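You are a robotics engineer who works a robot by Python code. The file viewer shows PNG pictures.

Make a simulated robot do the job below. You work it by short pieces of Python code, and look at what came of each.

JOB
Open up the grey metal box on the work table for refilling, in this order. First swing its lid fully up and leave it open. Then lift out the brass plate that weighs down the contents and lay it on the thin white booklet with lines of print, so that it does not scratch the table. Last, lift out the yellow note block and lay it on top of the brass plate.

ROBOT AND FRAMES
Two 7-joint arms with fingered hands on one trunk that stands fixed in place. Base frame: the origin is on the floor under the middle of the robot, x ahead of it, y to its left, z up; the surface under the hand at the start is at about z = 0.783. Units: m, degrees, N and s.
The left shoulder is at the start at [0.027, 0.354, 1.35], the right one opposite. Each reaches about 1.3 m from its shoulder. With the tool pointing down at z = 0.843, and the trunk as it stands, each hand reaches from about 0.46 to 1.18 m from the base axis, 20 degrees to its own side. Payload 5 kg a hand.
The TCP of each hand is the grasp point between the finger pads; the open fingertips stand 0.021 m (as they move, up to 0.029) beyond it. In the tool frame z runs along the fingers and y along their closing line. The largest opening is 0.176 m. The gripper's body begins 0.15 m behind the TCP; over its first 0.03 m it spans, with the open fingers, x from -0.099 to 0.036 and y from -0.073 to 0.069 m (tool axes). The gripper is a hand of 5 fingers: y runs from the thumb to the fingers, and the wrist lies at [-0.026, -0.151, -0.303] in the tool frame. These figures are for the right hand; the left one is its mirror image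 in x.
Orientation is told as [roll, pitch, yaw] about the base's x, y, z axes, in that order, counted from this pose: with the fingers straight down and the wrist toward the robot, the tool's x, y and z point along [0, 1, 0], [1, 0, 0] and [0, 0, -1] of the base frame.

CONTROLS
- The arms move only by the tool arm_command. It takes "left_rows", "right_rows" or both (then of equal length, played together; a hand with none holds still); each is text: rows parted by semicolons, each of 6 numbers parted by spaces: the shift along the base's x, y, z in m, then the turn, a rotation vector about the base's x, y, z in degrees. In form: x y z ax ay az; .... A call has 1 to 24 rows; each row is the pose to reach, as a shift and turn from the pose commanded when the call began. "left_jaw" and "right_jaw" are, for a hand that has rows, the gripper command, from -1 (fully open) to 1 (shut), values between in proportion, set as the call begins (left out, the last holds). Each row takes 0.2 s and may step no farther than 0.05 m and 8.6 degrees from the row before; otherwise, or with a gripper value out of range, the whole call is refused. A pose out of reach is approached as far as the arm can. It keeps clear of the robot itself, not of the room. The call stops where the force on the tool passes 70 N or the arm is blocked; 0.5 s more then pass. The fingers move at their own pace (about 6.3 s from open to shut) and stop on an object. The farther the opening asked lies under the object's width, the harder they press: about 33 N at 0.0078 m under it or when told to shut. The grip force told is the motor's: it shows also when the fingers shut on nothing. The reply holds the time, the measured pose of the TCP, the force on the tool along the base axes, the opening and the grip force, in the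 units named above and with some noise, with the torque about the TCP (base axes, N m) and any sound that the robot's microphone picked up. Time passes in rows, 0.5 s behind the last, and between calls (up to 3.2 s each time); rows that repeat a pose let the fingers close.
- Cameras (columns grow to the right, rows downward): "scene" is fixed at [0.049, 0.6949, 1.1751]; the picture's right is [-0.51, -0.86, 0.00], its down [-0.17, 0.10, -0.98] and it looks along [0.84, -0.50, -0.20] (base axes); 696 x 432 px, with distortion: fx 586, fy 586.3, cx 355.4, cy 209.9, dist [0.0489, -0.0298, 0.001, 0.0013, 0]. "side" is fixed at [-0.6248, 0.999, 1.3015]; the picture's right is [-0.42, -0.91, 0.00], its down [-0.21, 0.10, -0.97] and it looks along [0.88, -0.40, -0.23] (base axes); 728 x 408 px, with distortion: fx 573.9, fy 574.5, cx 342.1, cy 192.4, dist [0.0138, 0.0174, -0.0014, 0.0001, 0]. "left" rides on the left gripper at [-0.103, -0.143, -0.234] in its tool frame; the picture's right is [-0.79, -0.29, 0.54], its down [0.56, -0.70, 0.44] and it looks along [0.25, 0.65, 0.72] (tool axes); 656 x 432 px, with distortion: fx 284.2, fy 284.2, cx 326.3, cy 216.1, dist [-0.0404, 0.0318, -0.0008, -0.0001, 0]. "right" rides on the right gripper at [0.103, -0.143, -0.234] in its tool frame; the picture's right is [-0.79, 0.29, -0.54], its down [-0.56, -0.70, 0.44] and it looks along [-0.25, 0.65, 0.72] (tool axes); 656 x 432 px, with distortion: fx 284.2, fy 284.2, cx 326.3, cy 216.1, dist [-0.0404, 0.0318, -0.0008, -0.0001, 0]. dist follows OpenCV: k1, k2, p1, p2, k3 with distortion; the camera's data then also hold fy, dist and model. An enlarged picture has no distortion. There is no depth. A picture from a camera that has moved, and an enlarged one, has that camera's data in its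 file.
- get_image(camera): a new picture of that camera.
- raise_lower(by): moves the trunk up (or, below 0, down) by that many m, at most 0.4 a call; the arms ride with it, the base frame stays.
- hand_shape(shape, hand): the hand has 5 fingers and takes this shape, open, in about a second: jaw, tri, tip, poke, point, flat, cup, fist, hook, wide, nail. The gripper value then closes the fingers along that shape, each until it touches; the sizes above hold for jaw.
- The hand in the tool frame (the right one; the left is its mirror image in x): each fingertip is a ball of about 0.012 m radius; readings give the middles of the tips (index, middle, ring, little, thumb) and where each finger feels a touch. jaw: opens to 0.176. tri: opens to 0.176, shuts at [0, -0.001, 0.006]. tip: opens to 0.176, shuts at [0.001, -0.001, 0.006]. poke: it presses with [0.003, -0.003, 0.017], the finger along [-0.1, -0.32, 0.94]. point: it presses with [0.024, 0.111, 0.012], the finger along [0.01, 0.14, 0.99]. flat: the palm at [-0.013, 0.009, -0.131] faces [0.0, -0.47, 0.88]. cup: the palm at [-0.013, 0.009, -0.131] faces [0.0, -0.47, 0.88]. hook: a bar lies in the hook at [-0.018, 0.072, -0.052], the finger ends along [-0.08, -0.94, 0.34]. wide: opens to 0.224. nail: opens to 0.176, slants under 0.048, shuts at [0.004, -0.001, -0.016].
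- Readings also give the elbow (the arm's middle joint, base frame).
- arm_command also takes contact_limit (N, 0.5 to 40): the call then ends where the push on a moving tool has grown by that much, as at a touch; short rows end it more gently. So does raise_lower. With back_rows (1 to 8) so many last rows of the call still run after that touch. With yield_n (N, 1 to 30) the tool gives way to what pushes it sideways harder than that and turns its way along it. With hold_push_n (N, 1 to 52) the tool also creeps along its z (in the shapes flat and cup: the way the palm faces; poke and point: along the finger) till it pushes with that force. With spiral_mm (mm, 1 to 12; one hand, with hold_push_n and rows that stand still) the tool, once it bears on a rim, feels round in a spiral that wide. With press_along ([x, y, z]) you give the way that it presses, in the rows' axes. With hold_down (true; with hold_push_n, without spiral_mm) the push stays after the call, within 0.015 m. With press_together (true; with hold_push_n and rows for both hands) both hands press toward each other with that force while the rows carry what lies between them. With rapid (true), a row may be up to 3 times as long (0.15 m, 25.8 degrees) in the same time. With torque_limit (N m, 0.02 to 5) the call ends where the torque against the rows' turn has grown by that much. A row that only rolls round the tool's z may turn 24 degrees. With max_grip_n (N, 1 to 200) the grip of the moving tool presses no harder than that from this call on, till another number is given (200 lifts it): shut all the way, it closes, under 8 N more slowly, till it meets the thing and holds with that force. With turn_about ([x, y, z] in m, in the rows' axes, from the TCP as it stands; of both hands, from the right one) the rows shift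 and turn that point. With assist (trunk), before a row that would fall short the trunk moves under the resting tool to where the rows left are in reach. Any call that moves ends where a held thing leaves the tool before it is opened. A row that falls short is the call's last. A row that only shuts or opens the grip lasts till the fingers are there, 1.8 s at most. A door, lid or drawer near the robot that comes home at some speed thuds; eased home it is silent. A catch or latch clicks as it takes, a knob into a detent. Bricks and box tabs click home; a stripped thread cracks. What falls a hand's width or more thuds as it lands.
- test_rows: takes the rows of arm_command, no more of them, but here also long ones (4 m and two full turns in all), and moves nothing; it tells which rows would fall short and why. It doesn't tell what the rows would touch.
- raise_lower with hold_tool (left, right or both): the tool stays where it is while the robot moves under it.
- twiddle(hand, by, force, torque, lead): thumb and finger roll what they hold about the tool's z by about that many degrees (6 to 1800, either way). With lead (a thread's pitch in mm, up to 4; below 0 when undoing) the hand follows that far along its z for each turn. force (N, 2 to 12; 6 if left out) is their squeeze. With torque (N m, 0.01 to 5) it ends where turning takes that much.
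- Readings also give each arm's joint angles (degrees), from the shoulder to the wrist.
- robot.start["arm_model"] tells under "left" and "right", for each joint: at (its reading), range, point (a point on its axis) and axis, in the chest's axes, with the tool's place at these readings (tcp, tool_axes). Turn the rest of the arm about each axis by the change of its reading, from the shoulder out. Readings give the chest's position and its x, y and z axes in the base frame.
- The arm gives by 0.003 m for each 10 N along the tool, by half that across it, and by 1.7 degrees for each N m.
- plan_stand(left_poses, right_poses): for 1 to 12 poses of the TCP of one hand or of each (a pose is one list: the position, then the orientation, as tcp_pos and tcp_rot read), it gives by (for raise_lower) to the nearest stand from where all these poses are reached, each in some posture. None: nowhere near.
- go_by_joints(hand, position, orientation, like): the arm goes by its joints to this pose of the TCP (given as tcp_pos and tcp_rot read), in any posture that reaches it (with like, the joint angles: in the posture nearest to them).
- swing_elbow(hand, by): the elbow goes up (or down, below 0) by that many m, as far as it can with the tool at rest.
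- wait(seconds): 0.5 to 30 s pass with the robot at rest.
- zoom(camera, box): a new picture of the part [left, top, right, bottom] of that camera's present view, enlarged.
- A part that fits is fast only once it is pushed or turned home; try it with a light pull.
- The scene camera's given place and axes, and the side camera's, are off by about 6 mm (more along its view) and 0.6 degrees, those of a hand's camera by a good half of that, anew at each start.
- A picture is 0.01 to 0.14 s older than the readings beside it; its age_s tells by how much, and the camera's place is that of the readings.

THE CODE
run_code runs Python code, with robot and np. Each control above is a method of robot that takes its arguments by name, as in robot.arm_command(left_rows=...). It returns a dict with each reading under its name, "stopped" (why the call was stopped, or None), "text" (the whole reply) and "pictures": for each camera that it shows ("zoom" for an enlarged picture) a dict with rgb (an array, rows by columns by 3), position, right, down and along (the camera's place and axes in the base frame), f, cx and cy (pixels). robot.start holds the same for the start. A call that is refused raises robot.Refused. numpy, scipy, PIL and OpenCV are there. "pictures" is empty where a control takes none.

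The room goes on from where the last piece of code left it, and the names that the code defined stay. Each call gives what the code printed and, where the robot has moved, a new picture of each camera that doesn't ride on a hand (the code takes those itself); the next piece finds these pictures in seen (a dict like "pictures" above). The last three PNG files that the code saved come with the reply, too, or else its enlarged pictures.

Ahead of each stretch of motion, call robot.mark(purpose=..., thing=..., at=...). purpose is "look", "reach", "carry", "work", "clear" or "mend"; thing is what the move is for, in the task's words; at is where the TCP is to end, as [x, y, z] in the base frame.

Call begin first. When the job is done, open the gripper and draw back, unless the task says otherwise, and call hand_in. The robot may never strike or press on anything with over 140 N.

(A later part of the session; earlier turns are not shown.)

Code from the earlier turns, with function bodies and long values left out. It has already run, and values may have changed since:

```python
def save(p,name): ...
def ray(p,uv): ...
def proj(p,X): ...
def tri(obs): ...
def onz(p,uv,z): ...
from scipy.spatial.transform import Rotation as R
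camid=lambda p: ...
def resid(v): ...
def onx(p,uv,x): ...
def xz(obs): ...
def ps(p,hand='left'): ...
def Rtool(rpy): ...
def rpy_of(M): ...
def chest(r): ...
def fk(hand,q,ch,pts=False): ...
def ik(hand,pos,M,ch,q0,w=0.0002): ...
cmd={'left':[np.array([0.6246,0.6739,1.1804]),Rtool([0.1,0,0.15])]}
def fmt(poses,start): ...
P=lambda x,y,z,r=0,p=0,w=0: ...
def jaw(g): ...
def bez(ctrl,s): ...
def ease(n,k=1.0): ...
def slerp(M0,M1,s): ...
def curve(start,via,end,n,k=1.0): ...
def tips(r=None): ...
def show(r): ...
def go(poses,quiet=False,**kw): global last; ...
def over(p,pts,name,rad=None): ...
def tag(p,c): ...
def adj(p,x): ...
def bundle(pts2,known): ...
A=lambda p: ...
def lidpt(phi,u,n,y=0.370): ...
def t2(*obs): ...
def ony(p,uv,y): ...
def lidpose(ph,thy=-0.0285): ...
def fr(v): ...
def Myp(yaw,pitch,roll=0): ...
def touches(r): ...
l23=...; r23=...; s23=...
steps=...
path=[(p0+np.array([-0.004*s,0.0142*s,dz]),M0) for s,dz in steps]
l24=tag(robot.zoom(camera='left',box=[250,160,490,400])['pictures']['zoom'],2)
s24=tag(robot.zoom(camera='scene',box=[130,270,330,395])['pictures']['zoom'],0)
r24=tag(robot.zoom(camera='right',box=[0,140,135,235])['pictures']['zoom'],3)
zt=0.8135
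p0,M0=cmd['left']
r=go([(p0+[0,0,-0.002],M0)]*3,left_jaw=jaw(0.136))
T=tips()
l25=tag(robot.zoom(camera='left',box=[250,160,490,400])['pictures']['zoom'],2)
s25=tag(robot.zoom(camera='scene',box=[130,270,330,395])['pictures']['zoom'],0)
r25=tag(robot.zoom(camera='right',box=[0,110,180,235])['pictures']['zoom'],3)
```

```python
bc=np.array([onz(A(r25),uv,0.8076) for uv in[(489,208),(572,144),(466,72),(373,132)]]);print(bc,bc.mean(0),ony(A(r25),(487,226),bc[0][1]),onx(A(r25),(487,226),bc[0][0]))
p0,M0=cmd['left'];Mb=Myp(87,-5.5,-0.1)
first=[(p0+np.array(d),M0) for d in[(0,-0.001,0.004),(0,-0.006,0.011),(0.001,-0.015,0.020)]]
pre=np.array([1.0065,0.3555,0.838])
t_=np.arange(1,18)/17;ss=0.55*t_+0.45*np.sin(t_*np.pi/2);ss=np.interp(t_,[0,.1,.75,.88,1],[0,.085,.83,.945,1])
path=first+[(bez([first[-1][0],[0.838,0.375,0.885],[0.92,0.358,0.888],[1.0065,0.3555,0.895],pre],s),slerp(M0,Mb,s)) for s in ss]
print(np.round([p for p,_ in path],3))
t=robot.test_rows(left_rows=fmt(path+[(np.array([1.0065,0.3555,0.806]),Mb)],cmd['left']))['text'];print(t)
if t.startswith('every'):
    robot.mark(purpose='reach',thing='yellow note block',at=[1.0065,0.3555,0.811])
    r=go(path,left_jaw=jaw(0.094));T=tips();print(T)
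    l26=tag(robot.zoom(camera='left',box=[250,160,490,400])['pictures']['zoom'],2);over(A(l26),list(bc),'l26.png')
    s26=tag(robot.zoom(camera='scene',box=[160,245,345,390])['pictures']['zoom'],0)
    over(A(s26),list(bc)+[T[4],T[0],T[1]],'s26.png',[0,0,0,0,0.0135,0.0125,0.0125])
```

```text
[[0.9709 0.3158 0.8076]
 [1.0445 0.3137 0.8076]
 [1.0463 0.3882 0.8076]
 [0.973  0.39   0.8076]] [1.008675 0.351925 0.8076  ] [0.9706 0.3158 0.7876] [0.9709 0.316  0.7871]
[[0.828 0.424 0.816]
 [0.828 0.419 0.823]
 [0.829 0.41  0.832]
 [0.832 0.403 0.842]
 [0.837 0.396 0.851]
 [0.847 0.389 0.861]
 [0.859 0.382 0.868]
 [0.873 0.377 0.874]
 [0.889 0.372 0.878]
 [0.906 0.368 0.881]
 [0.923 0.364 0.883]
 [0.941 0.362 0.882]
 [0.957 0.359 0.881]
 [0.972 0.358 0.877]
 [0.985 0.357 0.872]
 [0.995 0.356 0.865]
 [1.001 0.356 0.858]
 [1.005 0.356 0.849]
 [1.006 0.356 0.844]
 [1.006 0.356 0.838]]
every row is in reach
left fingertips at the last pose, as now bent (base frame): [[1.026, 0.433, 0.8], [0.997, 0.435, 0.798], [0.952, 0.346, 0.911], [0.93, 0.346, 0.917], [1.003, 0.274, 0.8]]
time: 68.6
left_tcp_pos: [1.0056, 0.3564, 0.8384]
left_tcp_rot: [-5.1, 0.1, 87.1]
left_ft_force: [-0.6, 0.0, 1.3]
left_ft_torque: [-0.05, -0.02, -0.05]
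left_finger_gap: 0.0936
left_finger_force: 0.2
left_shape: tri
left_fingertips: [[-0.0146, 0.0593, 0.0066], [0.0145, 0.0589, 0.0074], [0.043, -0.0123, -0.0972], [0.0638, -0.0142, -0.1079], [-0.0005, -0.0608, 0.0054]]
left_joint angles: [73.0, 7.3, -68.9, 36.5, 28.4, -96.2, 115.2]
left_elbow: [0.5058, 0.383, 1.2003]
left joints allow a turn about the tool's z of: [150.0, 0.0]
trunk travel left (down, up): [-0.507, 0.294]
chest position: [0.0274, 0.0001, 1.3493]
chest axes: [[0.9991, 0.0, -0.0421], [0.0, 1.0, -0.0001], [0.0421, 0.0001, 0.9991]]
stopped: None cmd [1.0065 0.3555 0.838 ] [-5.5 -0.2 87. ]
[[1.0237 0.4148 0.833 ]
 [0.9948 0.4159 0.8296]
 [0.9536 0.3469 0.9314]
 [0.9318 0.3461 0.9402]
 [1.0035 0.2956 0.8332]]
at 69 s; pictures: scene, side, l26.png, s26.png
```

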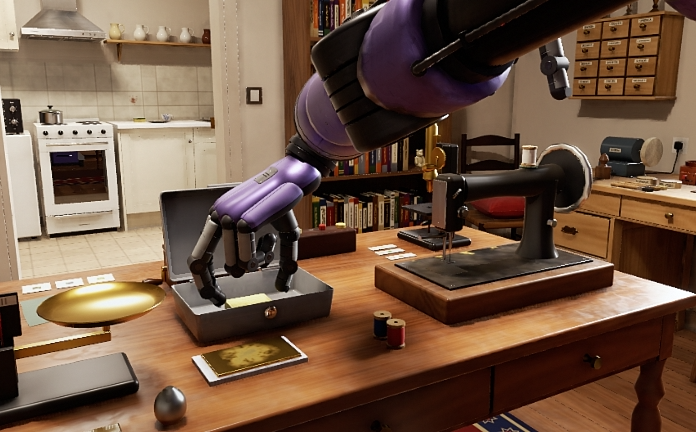

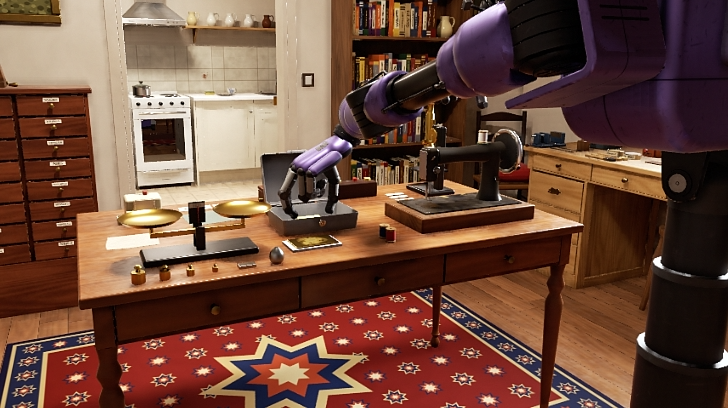

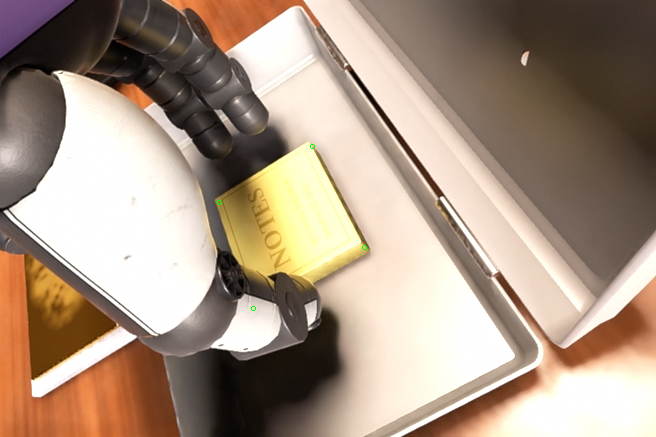

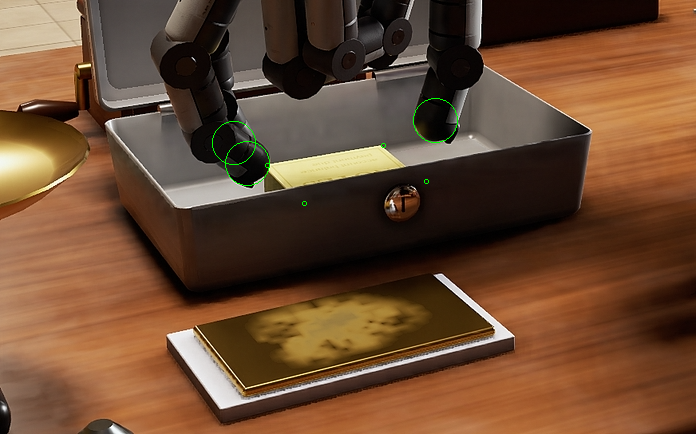

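```python
end=(np.array([1.007,0.3535,0.8117]),Myp(87,-5.3,0.3))
r=go(curve(cmd['left'],[],end,7,0.8),contact_limit=4.0,quiet=True);print(r['left_tcp_pos'],r['left_tcp_rot'],r['left_ft_force'],touches(r));T=tips();print(T)
zt=T[[0,1,4],2]
if not r['stopped']:
    dz=float(np.clip(0.8052-zt.mean(),-0.002,0.002)); dz=0 if abs(dz)<0.0007 else dz
    r=go([(cmd['left'][0]+[0,0,dz],cmd['left'][1])]*(6 if dz else 1),left_jaw=1.0,max_grip_n=12);T=tips();print(T,touches(r))
l27=tag(robot.zoom(camera='left',box=[270,180,470,380])['pictures']['zoom'],2);save(l27,'l27.png')
s27=tag(robot.zoom(camera='scene',box=[170,255,325,340])['pictures']['zoom'],0);save(s27,'s27.png')
```

```text
stopped: None cmd [1.007  0.3535 0.8117] [-5.3 -0.6 87. ]
[1.0071, 0.3527, 0.8119] [-4.8, -0.3, 87.4] [0.4, 1.3, -0.3] None
[[1.0249 0.4113 0.8069]
 [0.996  0.4122 0.8036]
 [0.9556 0.3422 0.9051]
 [0.9339 0.3413 0.914 ]
 [1.0053 0.2919 0.8062]]
time: 72.2
left_tcp_pos: [1.0069, 0.3522, 0.8109]
left_tcp_rot: [-4.8, -0.4, 87.4]
left_ft_force: [-0.2, 0.4, 0.9]
left_mean force: [-0.04, 0.12, -0.19]
left_ft_torque: [0.03, -0.01, -0.02]
left_finger_gap: 0.0698
left_finger_force: 12.4
left_shape: tri
left_fingertips: [[-0.0151, 0.0467, 0.0069], [0.0152, 0.0467, 0.0071], [0.0428, -0.0125, -0.1063], [0.0633, -0.0121, -0.1177], [0.0008, -0.0512, 0.0052]]
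left_touch: [[-0.0151, 0.0371, 0.0065], [0.0144, 0.036, 0.0068], -, -, [-0.0004, -0.0389, 0.0049]]
left_joint angles: [72.3, 4.6, -69.1, 30.9, 27.3, -93.1, 115.0]
left_elbow: [0.5024, 0.3633, 1.1965]
left joints allow a turn about the tool's z of: [150.0, 0.0]
trunk travel left (down, up): [-0.507, 0.294]
chest position: [0.0275, 0.0, 1.3493]
chest axes: [[0.9991, 0.0, -0.0422], [0.0, 1.0, 0.0], [0.0422, 0.0, 0.9991]]
stopped: None cmd [1.007  0.3535 0.8117] [-5.3 -0.6 87. ]
[[1.0246 0.3982 0.8056]
 [0.9945 0.3996 0.8029]
 [0.9548 0.3413 0.9132]
 [0.9335 0.3426 0.9228]
 [1.0042 0.3011 0.8053]] [[1.0242, 0.3886, 0.8059], [0.9948, 0.3888, 0.8032], None, None, [1.0059, 0.3133, 0.8058]]
at 72 s; pictures: scene, side, l27.png, s27.png
```

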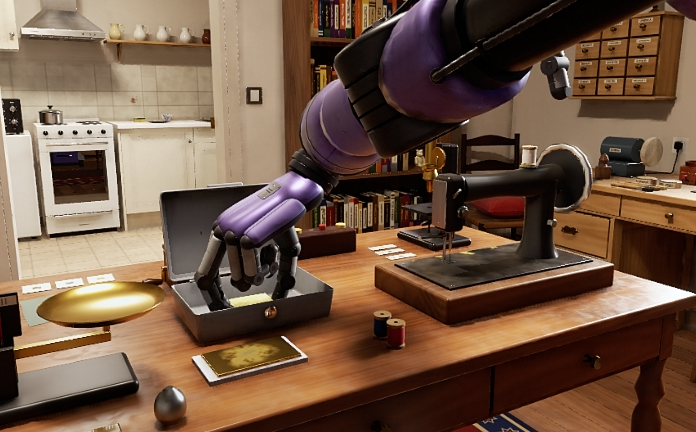

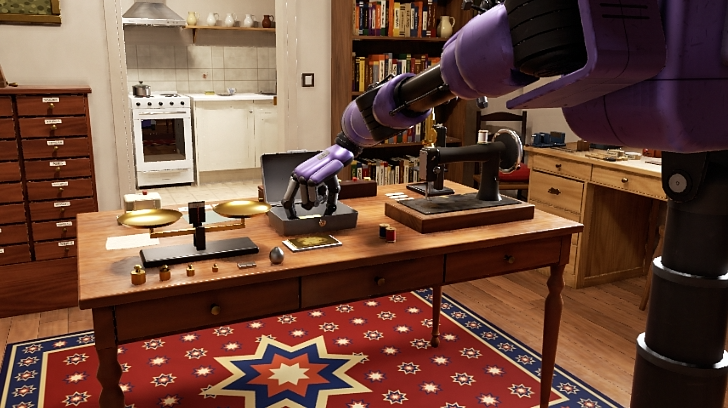

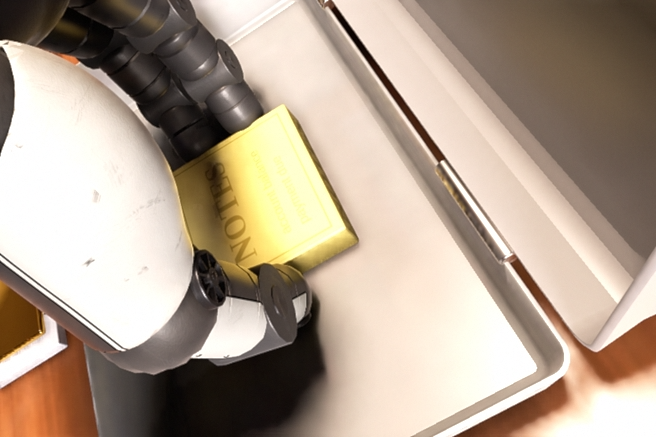

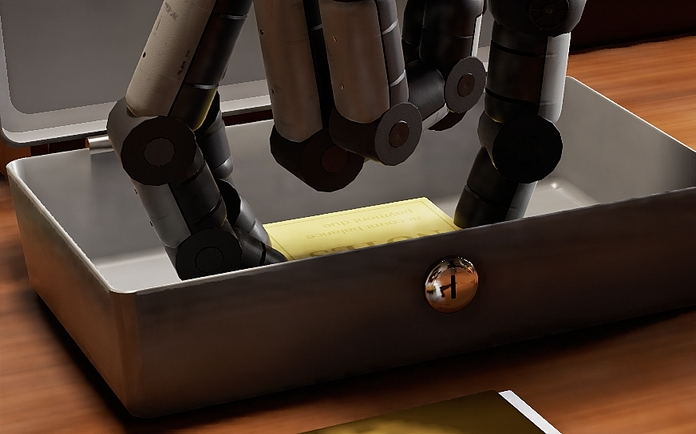

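```python
cl=[onz(A(l27),uv,0.8076) for uv in[(283,104),(347,227)]];d=cl[0]-cl[1];yawb=np.degrees(np.arctan2(-d[0],d[1]))
cen=(cl[0]+cl[1])/2-0.0375*np.array([np.cos(np.radians(yawb)),np.sin(np.radians(yawb)),0]);print(cl,yawb,cen)
pc=np.array([onz(A(s26),uv,0.795) for uv in[(193,326),(433,274),(494,324),(244,388)]]);print(pc,pc.mean(0),[onz(A(l25),uv,0.795) for uv in[(289,106),(380,284)]])
p0,M0=cmd['left'];Mp=R.from_euler('z',2.0,degrees=True).as_matrix()@M0
end=np.array([0.831,0.422,0.834])
path=[(bez([p0,p0+[0,0,0.085],[0.96,0.365,0.915],[0.831,0.418,0.925],end],s),slerp(M0,Mp,s)) for s in ease(24,0.9)]
print(np.round([p for p,_ in path],3))
t=robot.test_rows(left_rows=fmt(path,cmd['left']))['text'];print(t)
clear=all(p[2]>0.872 for p,_ in path if 0.882<p[0]<0.972)
if t.startswith('every') and clear:
    robot.mark(purpose='carry',thing='yellow note block',at=[0.831,0.422,0.8185])
    r=go(path);T=tips();print(T,touches(r))
    l28=tag(robot.zoom(camera='left',box=[270,180,470,380])['pictures']['zoom'],2);save(l28,'l28.png')
    s28=tag(robot.zoom(camera='scene',box=[130,270,330,395])['pictures']['zoom'],0);save(s28,'s28.png')
    r28=tag(robot.zoom(camera='right',box=[0,110,180,235])['pictures']['zoom'],3);save(r28,'r28.png')
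```

```text
[array([1.0455, 0.3899, 0.8076]), array([1.045 , 0.3151, 0.8076])] -0.3829874743607563 [1.00775084 0.35275066 0.8076    ]
[[0.8714 0.4838 0.795 ]
 [0.871  0.3546 0.795 ]
 [0.7982 0.3526 0.795 ]
 [0.7937 0.482  0.795 ]] [0.833575 0.41825  0.795   ] [array([0.8678, 0.4854, 0.795 ]), array([0.8696, 0.3582, 0.795 ])]
[[1.007 0.354 0.815]
 [1.007 0.354 0.82 ]
 [1.006 0.354 0.828]
 [1.005 0.354 0.837]
 [1.003 0.355 0.848]
 [0.999 0.356 0.858]
 [0.993 0.358 0.868]
 [0.986 0.36  0.878]
 [0.976 0.363 0.886]
 [0.964 0.368 0.893]
 [0.95  0.373 0.898]
 [0.934 0.378 0.901]
 [0.918 0.384 0.903]
 [0.902 0.391 0.902]
 [0.886 0.397 0.899]
 [0.871 0.403 0.894]
 [0.859 0.408 0.887]
 [0.849 0.413 0.879]
 [0.841 0.416 0.87 ]
 [0.836 0.419 0.86 ]
 [0.833 0.42  0.851]
 [0.832 0.421 0.843]
 [0.831 0.422 0.837]
 [0.831 0.422 0.834]]
every row is in reach
left fingertips at the last pose, as now bent (base frame): [[0.848, 0.468, 0.829], [0.818, 0.468, 0.826], [0.779, 0.409, 0.936], [0.758, 0.409, 0.945], [0.831, 0.37, 0.829]]
time: 77.4
left_tcp_pos: [0.8307, 0.4209, 0.8339]
left_tcp_rot: [-5.0, -0.3, 89.0]
left_ft_force: [-0.4, 0.4, 0.0]
left_ft_torque: [0.04, -0.07, 0.0]
left_finger_gap: 0.0701
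left_finger_force: 11.7
left_shape: tri
left_fingertips: [[-0.0151, 0.0467, 0.0069], [0.0147, 0.0453, 0.0067], [0.0436, -0.0079, -0.1154], [0.0652, -0.0092, -0.1237], [-0.0002, -0.0504, 0.0048]]
left_touch: [[-0.0145, 0.0376, 0.007], [0.0144, 0.0361, 0.0068], -, -, [-0.0016, -0.0396, 0.0045]]
left_joint angles: [61.0, 31.0, -66.6, 83.6, 31.5, -114.6, 129.6]
left_elbow: [0.4188, 0.5792, 1.137]
left joints allow a turn about the tool's z of: [280.0, -50.0]
trunk travel left (down, up): [-0.507, 0.294]
chest position: [0.0262, -0.0001, 1.3487]
chest axes: [[0.9991, 0.0, -0.042], [0.0, 1.0, 0.0], [0.042, 0.0, 0.9991]]
stopped: None cmd [0.831 0.422 0.834] [-5.3 -0.6 89. ]
[[0.8472 0.4673 0.8286]
 [0.8174 0.4665 0.8262]
 [0.7771 0.4134 0.945 ]
 [0.7548 0.4124 0.9514]
 [0.8304 0.3705 0.8289]] [[0.8464, 0.4583, 0.8284], [0.8176, 0.4573, 0.8261], None, None, [0.832, 0.3813, 0.8293]]
at 77 s; pictures: scene, side, l28.png, s28.png, r28.png
```

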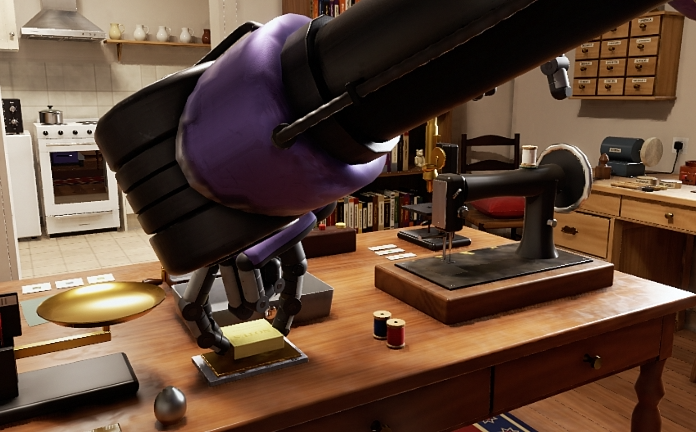

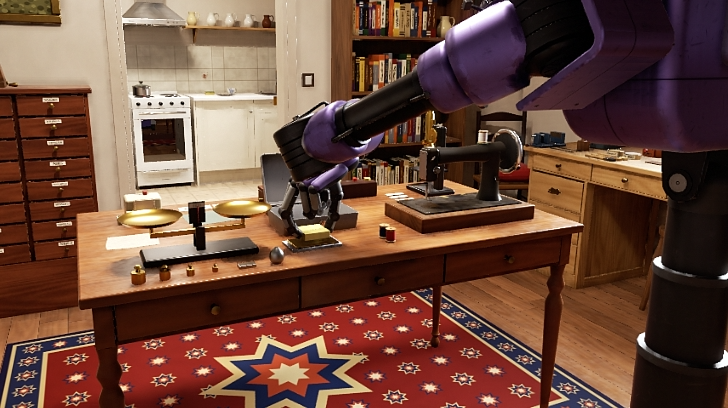

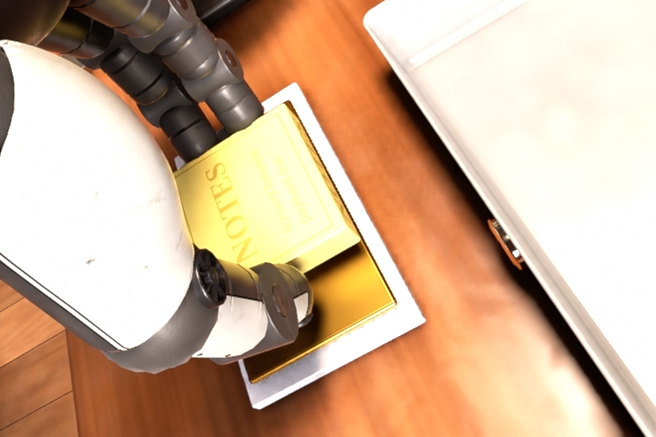

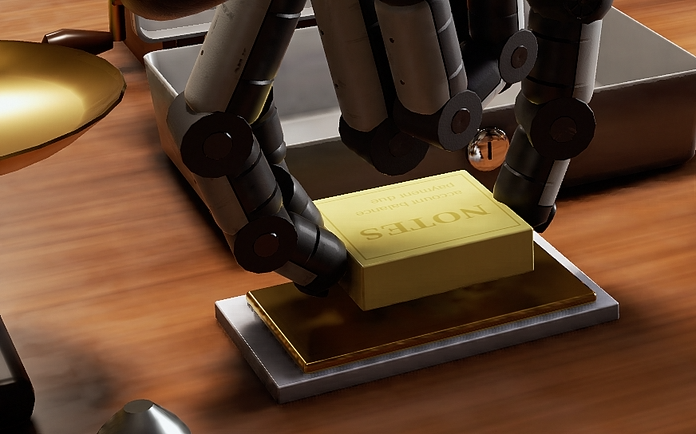

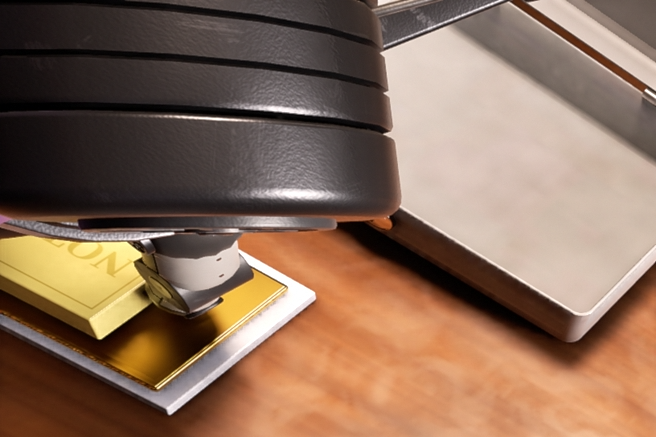

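```python
bFR=t2((s28,(532,227)),(r28,(88,319)));bBR=t2((s28,(463,170)),(l28,(348,227)));print(bFR,bBR,t2((s28,(533,269)),(r28,(99,339))))
pFR=t2((s28,(595,293)),(r28,(156,386)),(l28,(252,382)));pBR=t2((r28,(288,287)),(l28,(395,302)),(s25,(522,231)));print(pFR,pBR)
dx=float(np.clip((pFR[0][0]+pBR[0][0]-bFR[0][0]-bBR[0][0])/2,-0.004,0.004));print(dx)
p0,M0=cmd['left']
dzs=[-0.002,-0.005,-0.008,-0.0105,-0.0125,-0.014,-0.0152,-0.0164,-0.0176,-0.0188,-0.020]
path=[(p0+np.array([dx*min(1,(i+1)/3),0.001*min(1,(i+1)/3),dz]),M0) for i,dz in enumerate(dzs)]
r=go(path,contact_limit=3.0);T=tips();print(T,touches(r))
l29=tag(robot.zoom(camera='left',box=[270,180,470,380])['pictures']['zoom'],2);save(l29,'l29.png')
s29=tag(robot.zoom(camera='scene',box=[180,305,320,392])['pictures']['zoom'],0);save(s29,'s29.png')
```

```text
(array([0.7966, 0.3818, 0.8304]), [0.2, 0.2]) (array([0.8703, 0.3837, 0.8309]), [0.1, 0.1]) (array([0.7968, 0.3814, 0.8111]), [0.5, 0.5])
(array([0.7929, 0.3553, 0.7965]), [0.5, 1.1, 1.0]) (array([0.8696, 0.3563, 0.7963]), [1.9, 1.9, 0.3])
-0.0021999999999999242
time: 79.9
left_tcp_pos: [0.8281, 0.4229, 0.8201]
left_tcp_rot: [-5.0, -0.3, 89.0]
left_ft_force: [-0.4, -0.1, 0.1]
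left_ft_torque: [-0.01, 0.02, 0.02]
left_finger_gap: 0.0705
left_finger_force: 11.9
left_shape: tri
left_fingertips: [[-0.0151, 0.0467, 0.0069], [0.0147, 0.0453, 0.0067], [0.0436, -0.0079, -0.1154], [0.0652, -0.0092, -0.1237], [-0.0007, -0.0486, 0.0053]]
left_touch: [[-0.0158, 0.0365, 0.0072], [0.0146, 0.0356, 0.0066], -, -, [-0.0001, -0.0385, 0.0044]]
left_joint angles: [60.6, 31.1, -67.4, 83.2, 31.6, -113.5, 130.1]
left_elbow: [0.4162, 0.5832, 1.1319]
left joints allow a turn about the tool's z of: [120.0, -50.0]
trunk travel left (down, up): [-0.508, 0.293]
chest position: [0.0269, -0.0004, 1.3496]
chest axes: [[0.9991, 0.0, -0.0421], [0.0, 1.0, -0.0001], [0.0421, 0.0001, 0.9991]]
stopped in row 10 (left hand): the force on the tool changed by as much as was asked; the commanded pose now lies on the row's line, as far along as the tool got
stopped: stopped in row 10 (left hand): the force on the tool changed by as much as was asked; the commanded pose now lies on the row's line, as far along as the tool got cmd [0.8281 0.4229 0.8201] [-5.  -0.3 89. ]
[[0.8446 0.4693 0.8148]
 [0.8148 0.4685 0.8124]
 [0.7745 0.4154 0.9312]
 [0.7522 0.4144 0.9376]
 [0.8284 0.3743 0.8146]] [[0.8451, 0.4591, 0.8145], [0.8148, 0.4588, 0.8124], None, None, [0.8279, 0.3844, 0.8155]]
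at 80 s; pictures: scene, side, l29.png, s29.png
```

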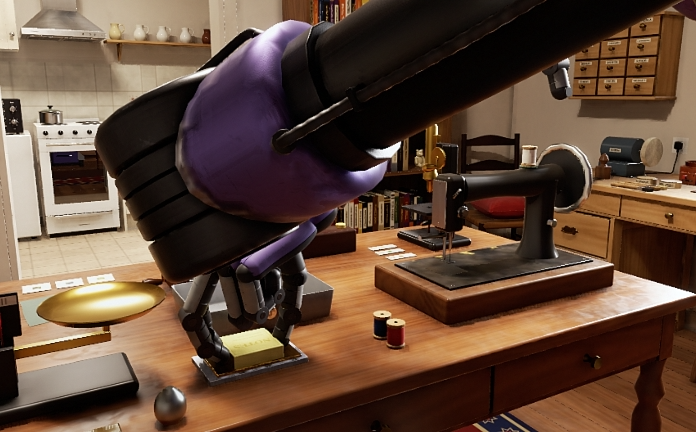

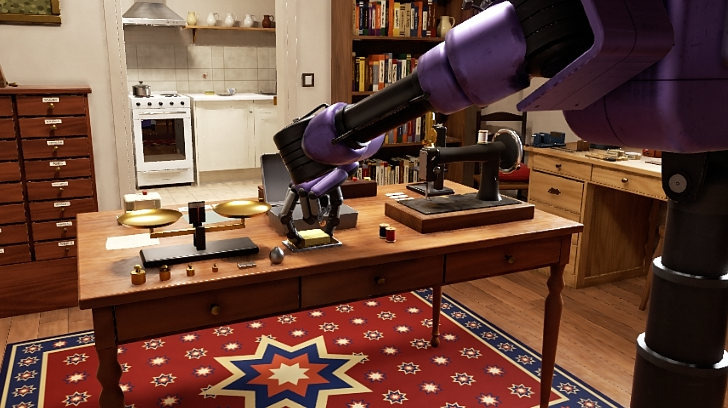

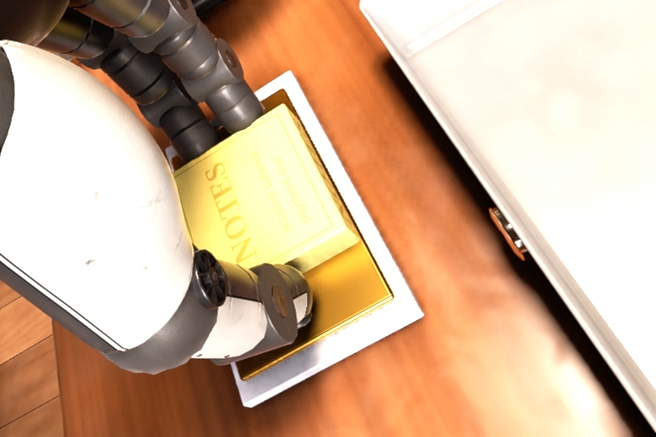

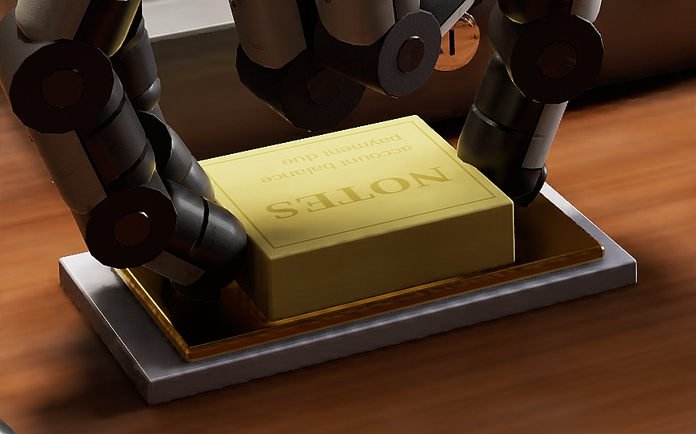

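```python
p0,M0=cmd['left']
end=P(0.74,0.41,1.04,0,-15,20)
path=[(p0,M0)]*3
for s in ease(18,1.0):
    path.append((bez([p0,p0+[0,-0.012,0.10],[0.79,0.405,1.0],end[0]],s),slerp(M0,end[1],float(np.clip((s-0.2)/0.8,0,1)))))
t=robot.test_rows(left_rows=fmt(path,cmd['left']))['text'];print(t)
if t.startswith('every'):
    robot.mark(purpose='clear',thing='yellow note block',at=end[0].tolist())
    r=go(path,left_jaw=jaw(0.098))
    s30=tag(robot.zoom(camera='scene',box=[20,170,420,430])['pictures']['zoom'],0);save(s30,'s30.png')
    r30=tag(robot.zoom(camera='right',box=[0,10,330,300])['pictures']['zoom'],3);save(r30,'r30.png')
    l30=tag(robot.get_image(camera='left')['pictures']['left'],2);save(l30,'l30.png')
```

```text
every row is in reach
left fingertips at the last pose, as now bent (base frame): [[0.791, 0.411, 1.045], [0.779, 0.439, 1.044], [0.69, 0.438, 1.148], [0.68, 0.457, 1.156], [0.697, 0.392, 1.022]]
time: 85.6
left_tcp_pos: [0.7414, 0.4093, 1.0386]
left_tcp_rot: [-0.2, -14.8, 19.9]
left_ft_force: [0.0, -0.3, 0.5]
left_ft_torque: [-0.04, -0.02, -0.02]
left_finger_gap: 0.0978
left_finger_force: 0.1
left_shape: tri
left_fingertips: [[-0.0157, 0.061, 0.0066], [0.0158, 0.0607, 0.0077], [0.044, -0.0125, -0.0962], [0.0641, -0.0138, -0.1076], [0.0001, -0.0633, 0.0046]]
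left_joint angles: [82.0, 61.0, -85.8, 129.3, 31.2, -87.9, 89.4]
left_elbow: [0.2974, 0.7728, 1.3089]
left joints allow a turn about the tool's z of: [250.0, -80.0]
trunk travel left (down, up): [-0.508, 0.293]
chest position: [0.0272, -0.0004, 1.3494]
chest axes: [[0.9991, 0.0, -0.0419], [0.0, 1.0, -0.0002], [0.0419, 0.0002, 0.9991]]
stopped: None cmd [0.74 0.41 1.04] [ -0. -15.  20.]
at 86 s; pictures: scene, side, s30.png, r30.png, l30.png
```

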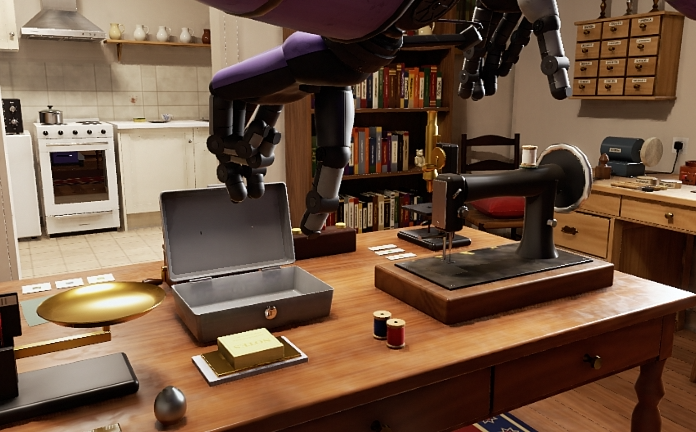

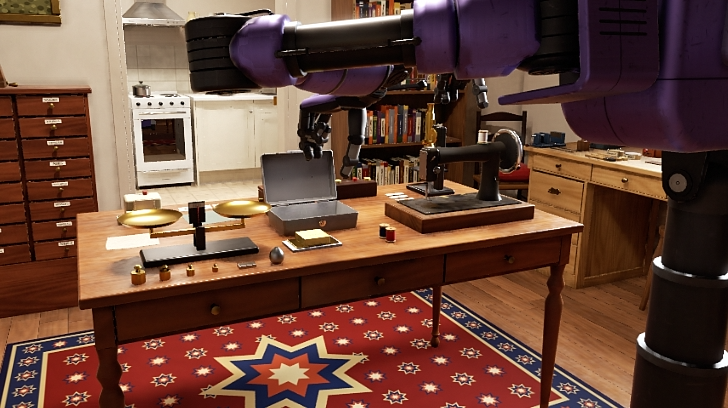

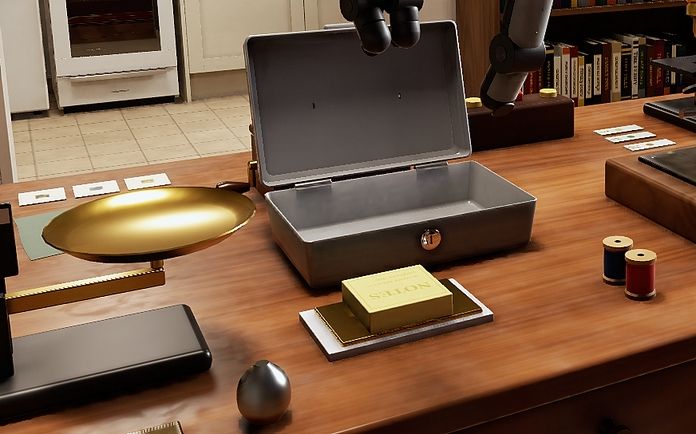

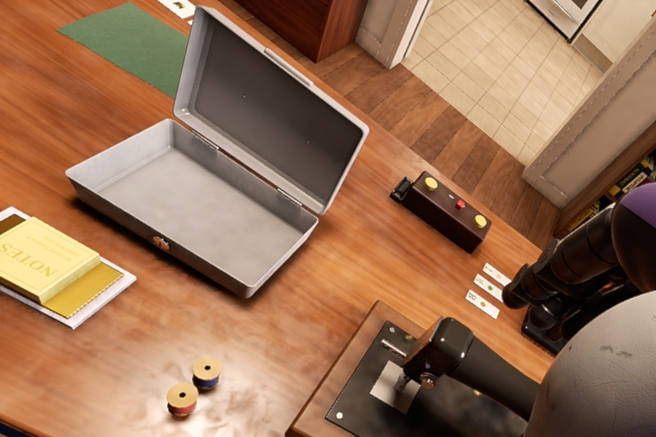

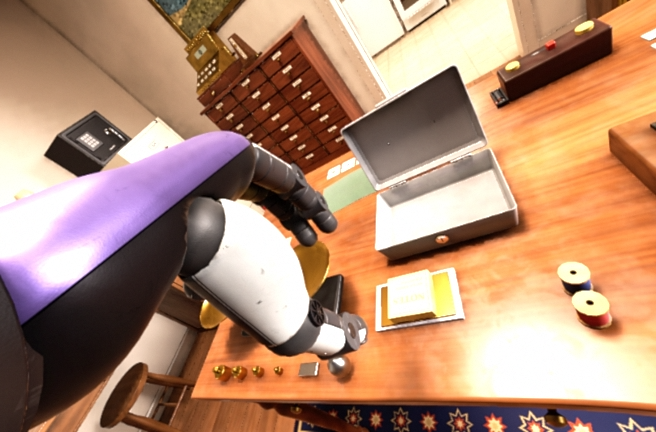

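```python
save(robot.zoom(camera='side',box=[85,205,206,273])['pictures']['zoom'],'o1.png')
save(robot.zoom(camera='scene',box=[185,315,315,392])['pictures']['zoom'],'o2.png')
tb=ony(A(r30),(310,84),0.318);d=tb[[0,2]]-np.array([1.092,0.838]);print('lid angle',np.degrees(np.arctan2(d[1],-d[0]))-2.5)
```

```text
lid angle 106.50809978458614
at 86 s; pictures: o1.png, o2.png
```

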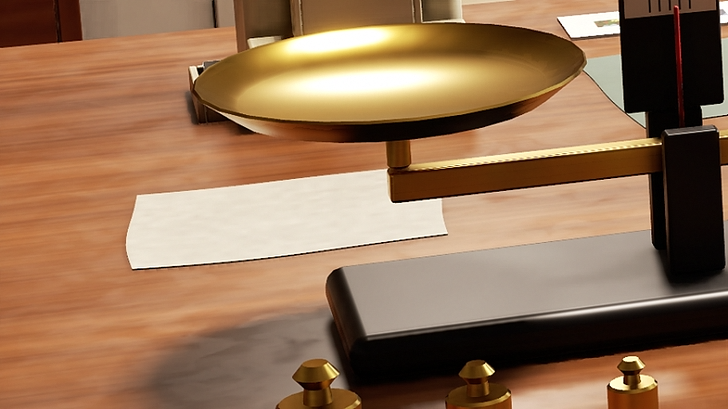

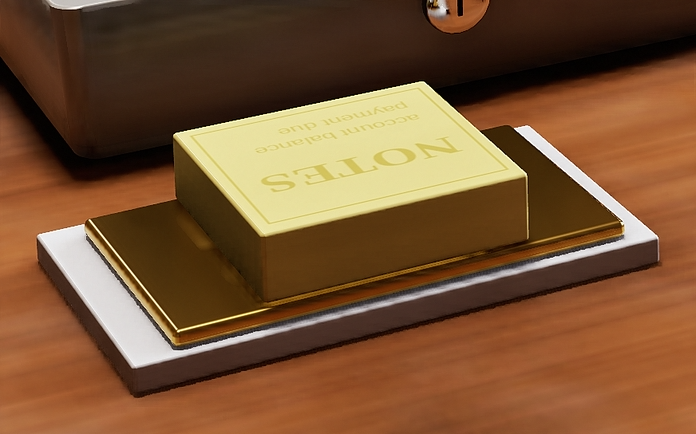

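Request:
hand_in()

```text
Handed in.
```

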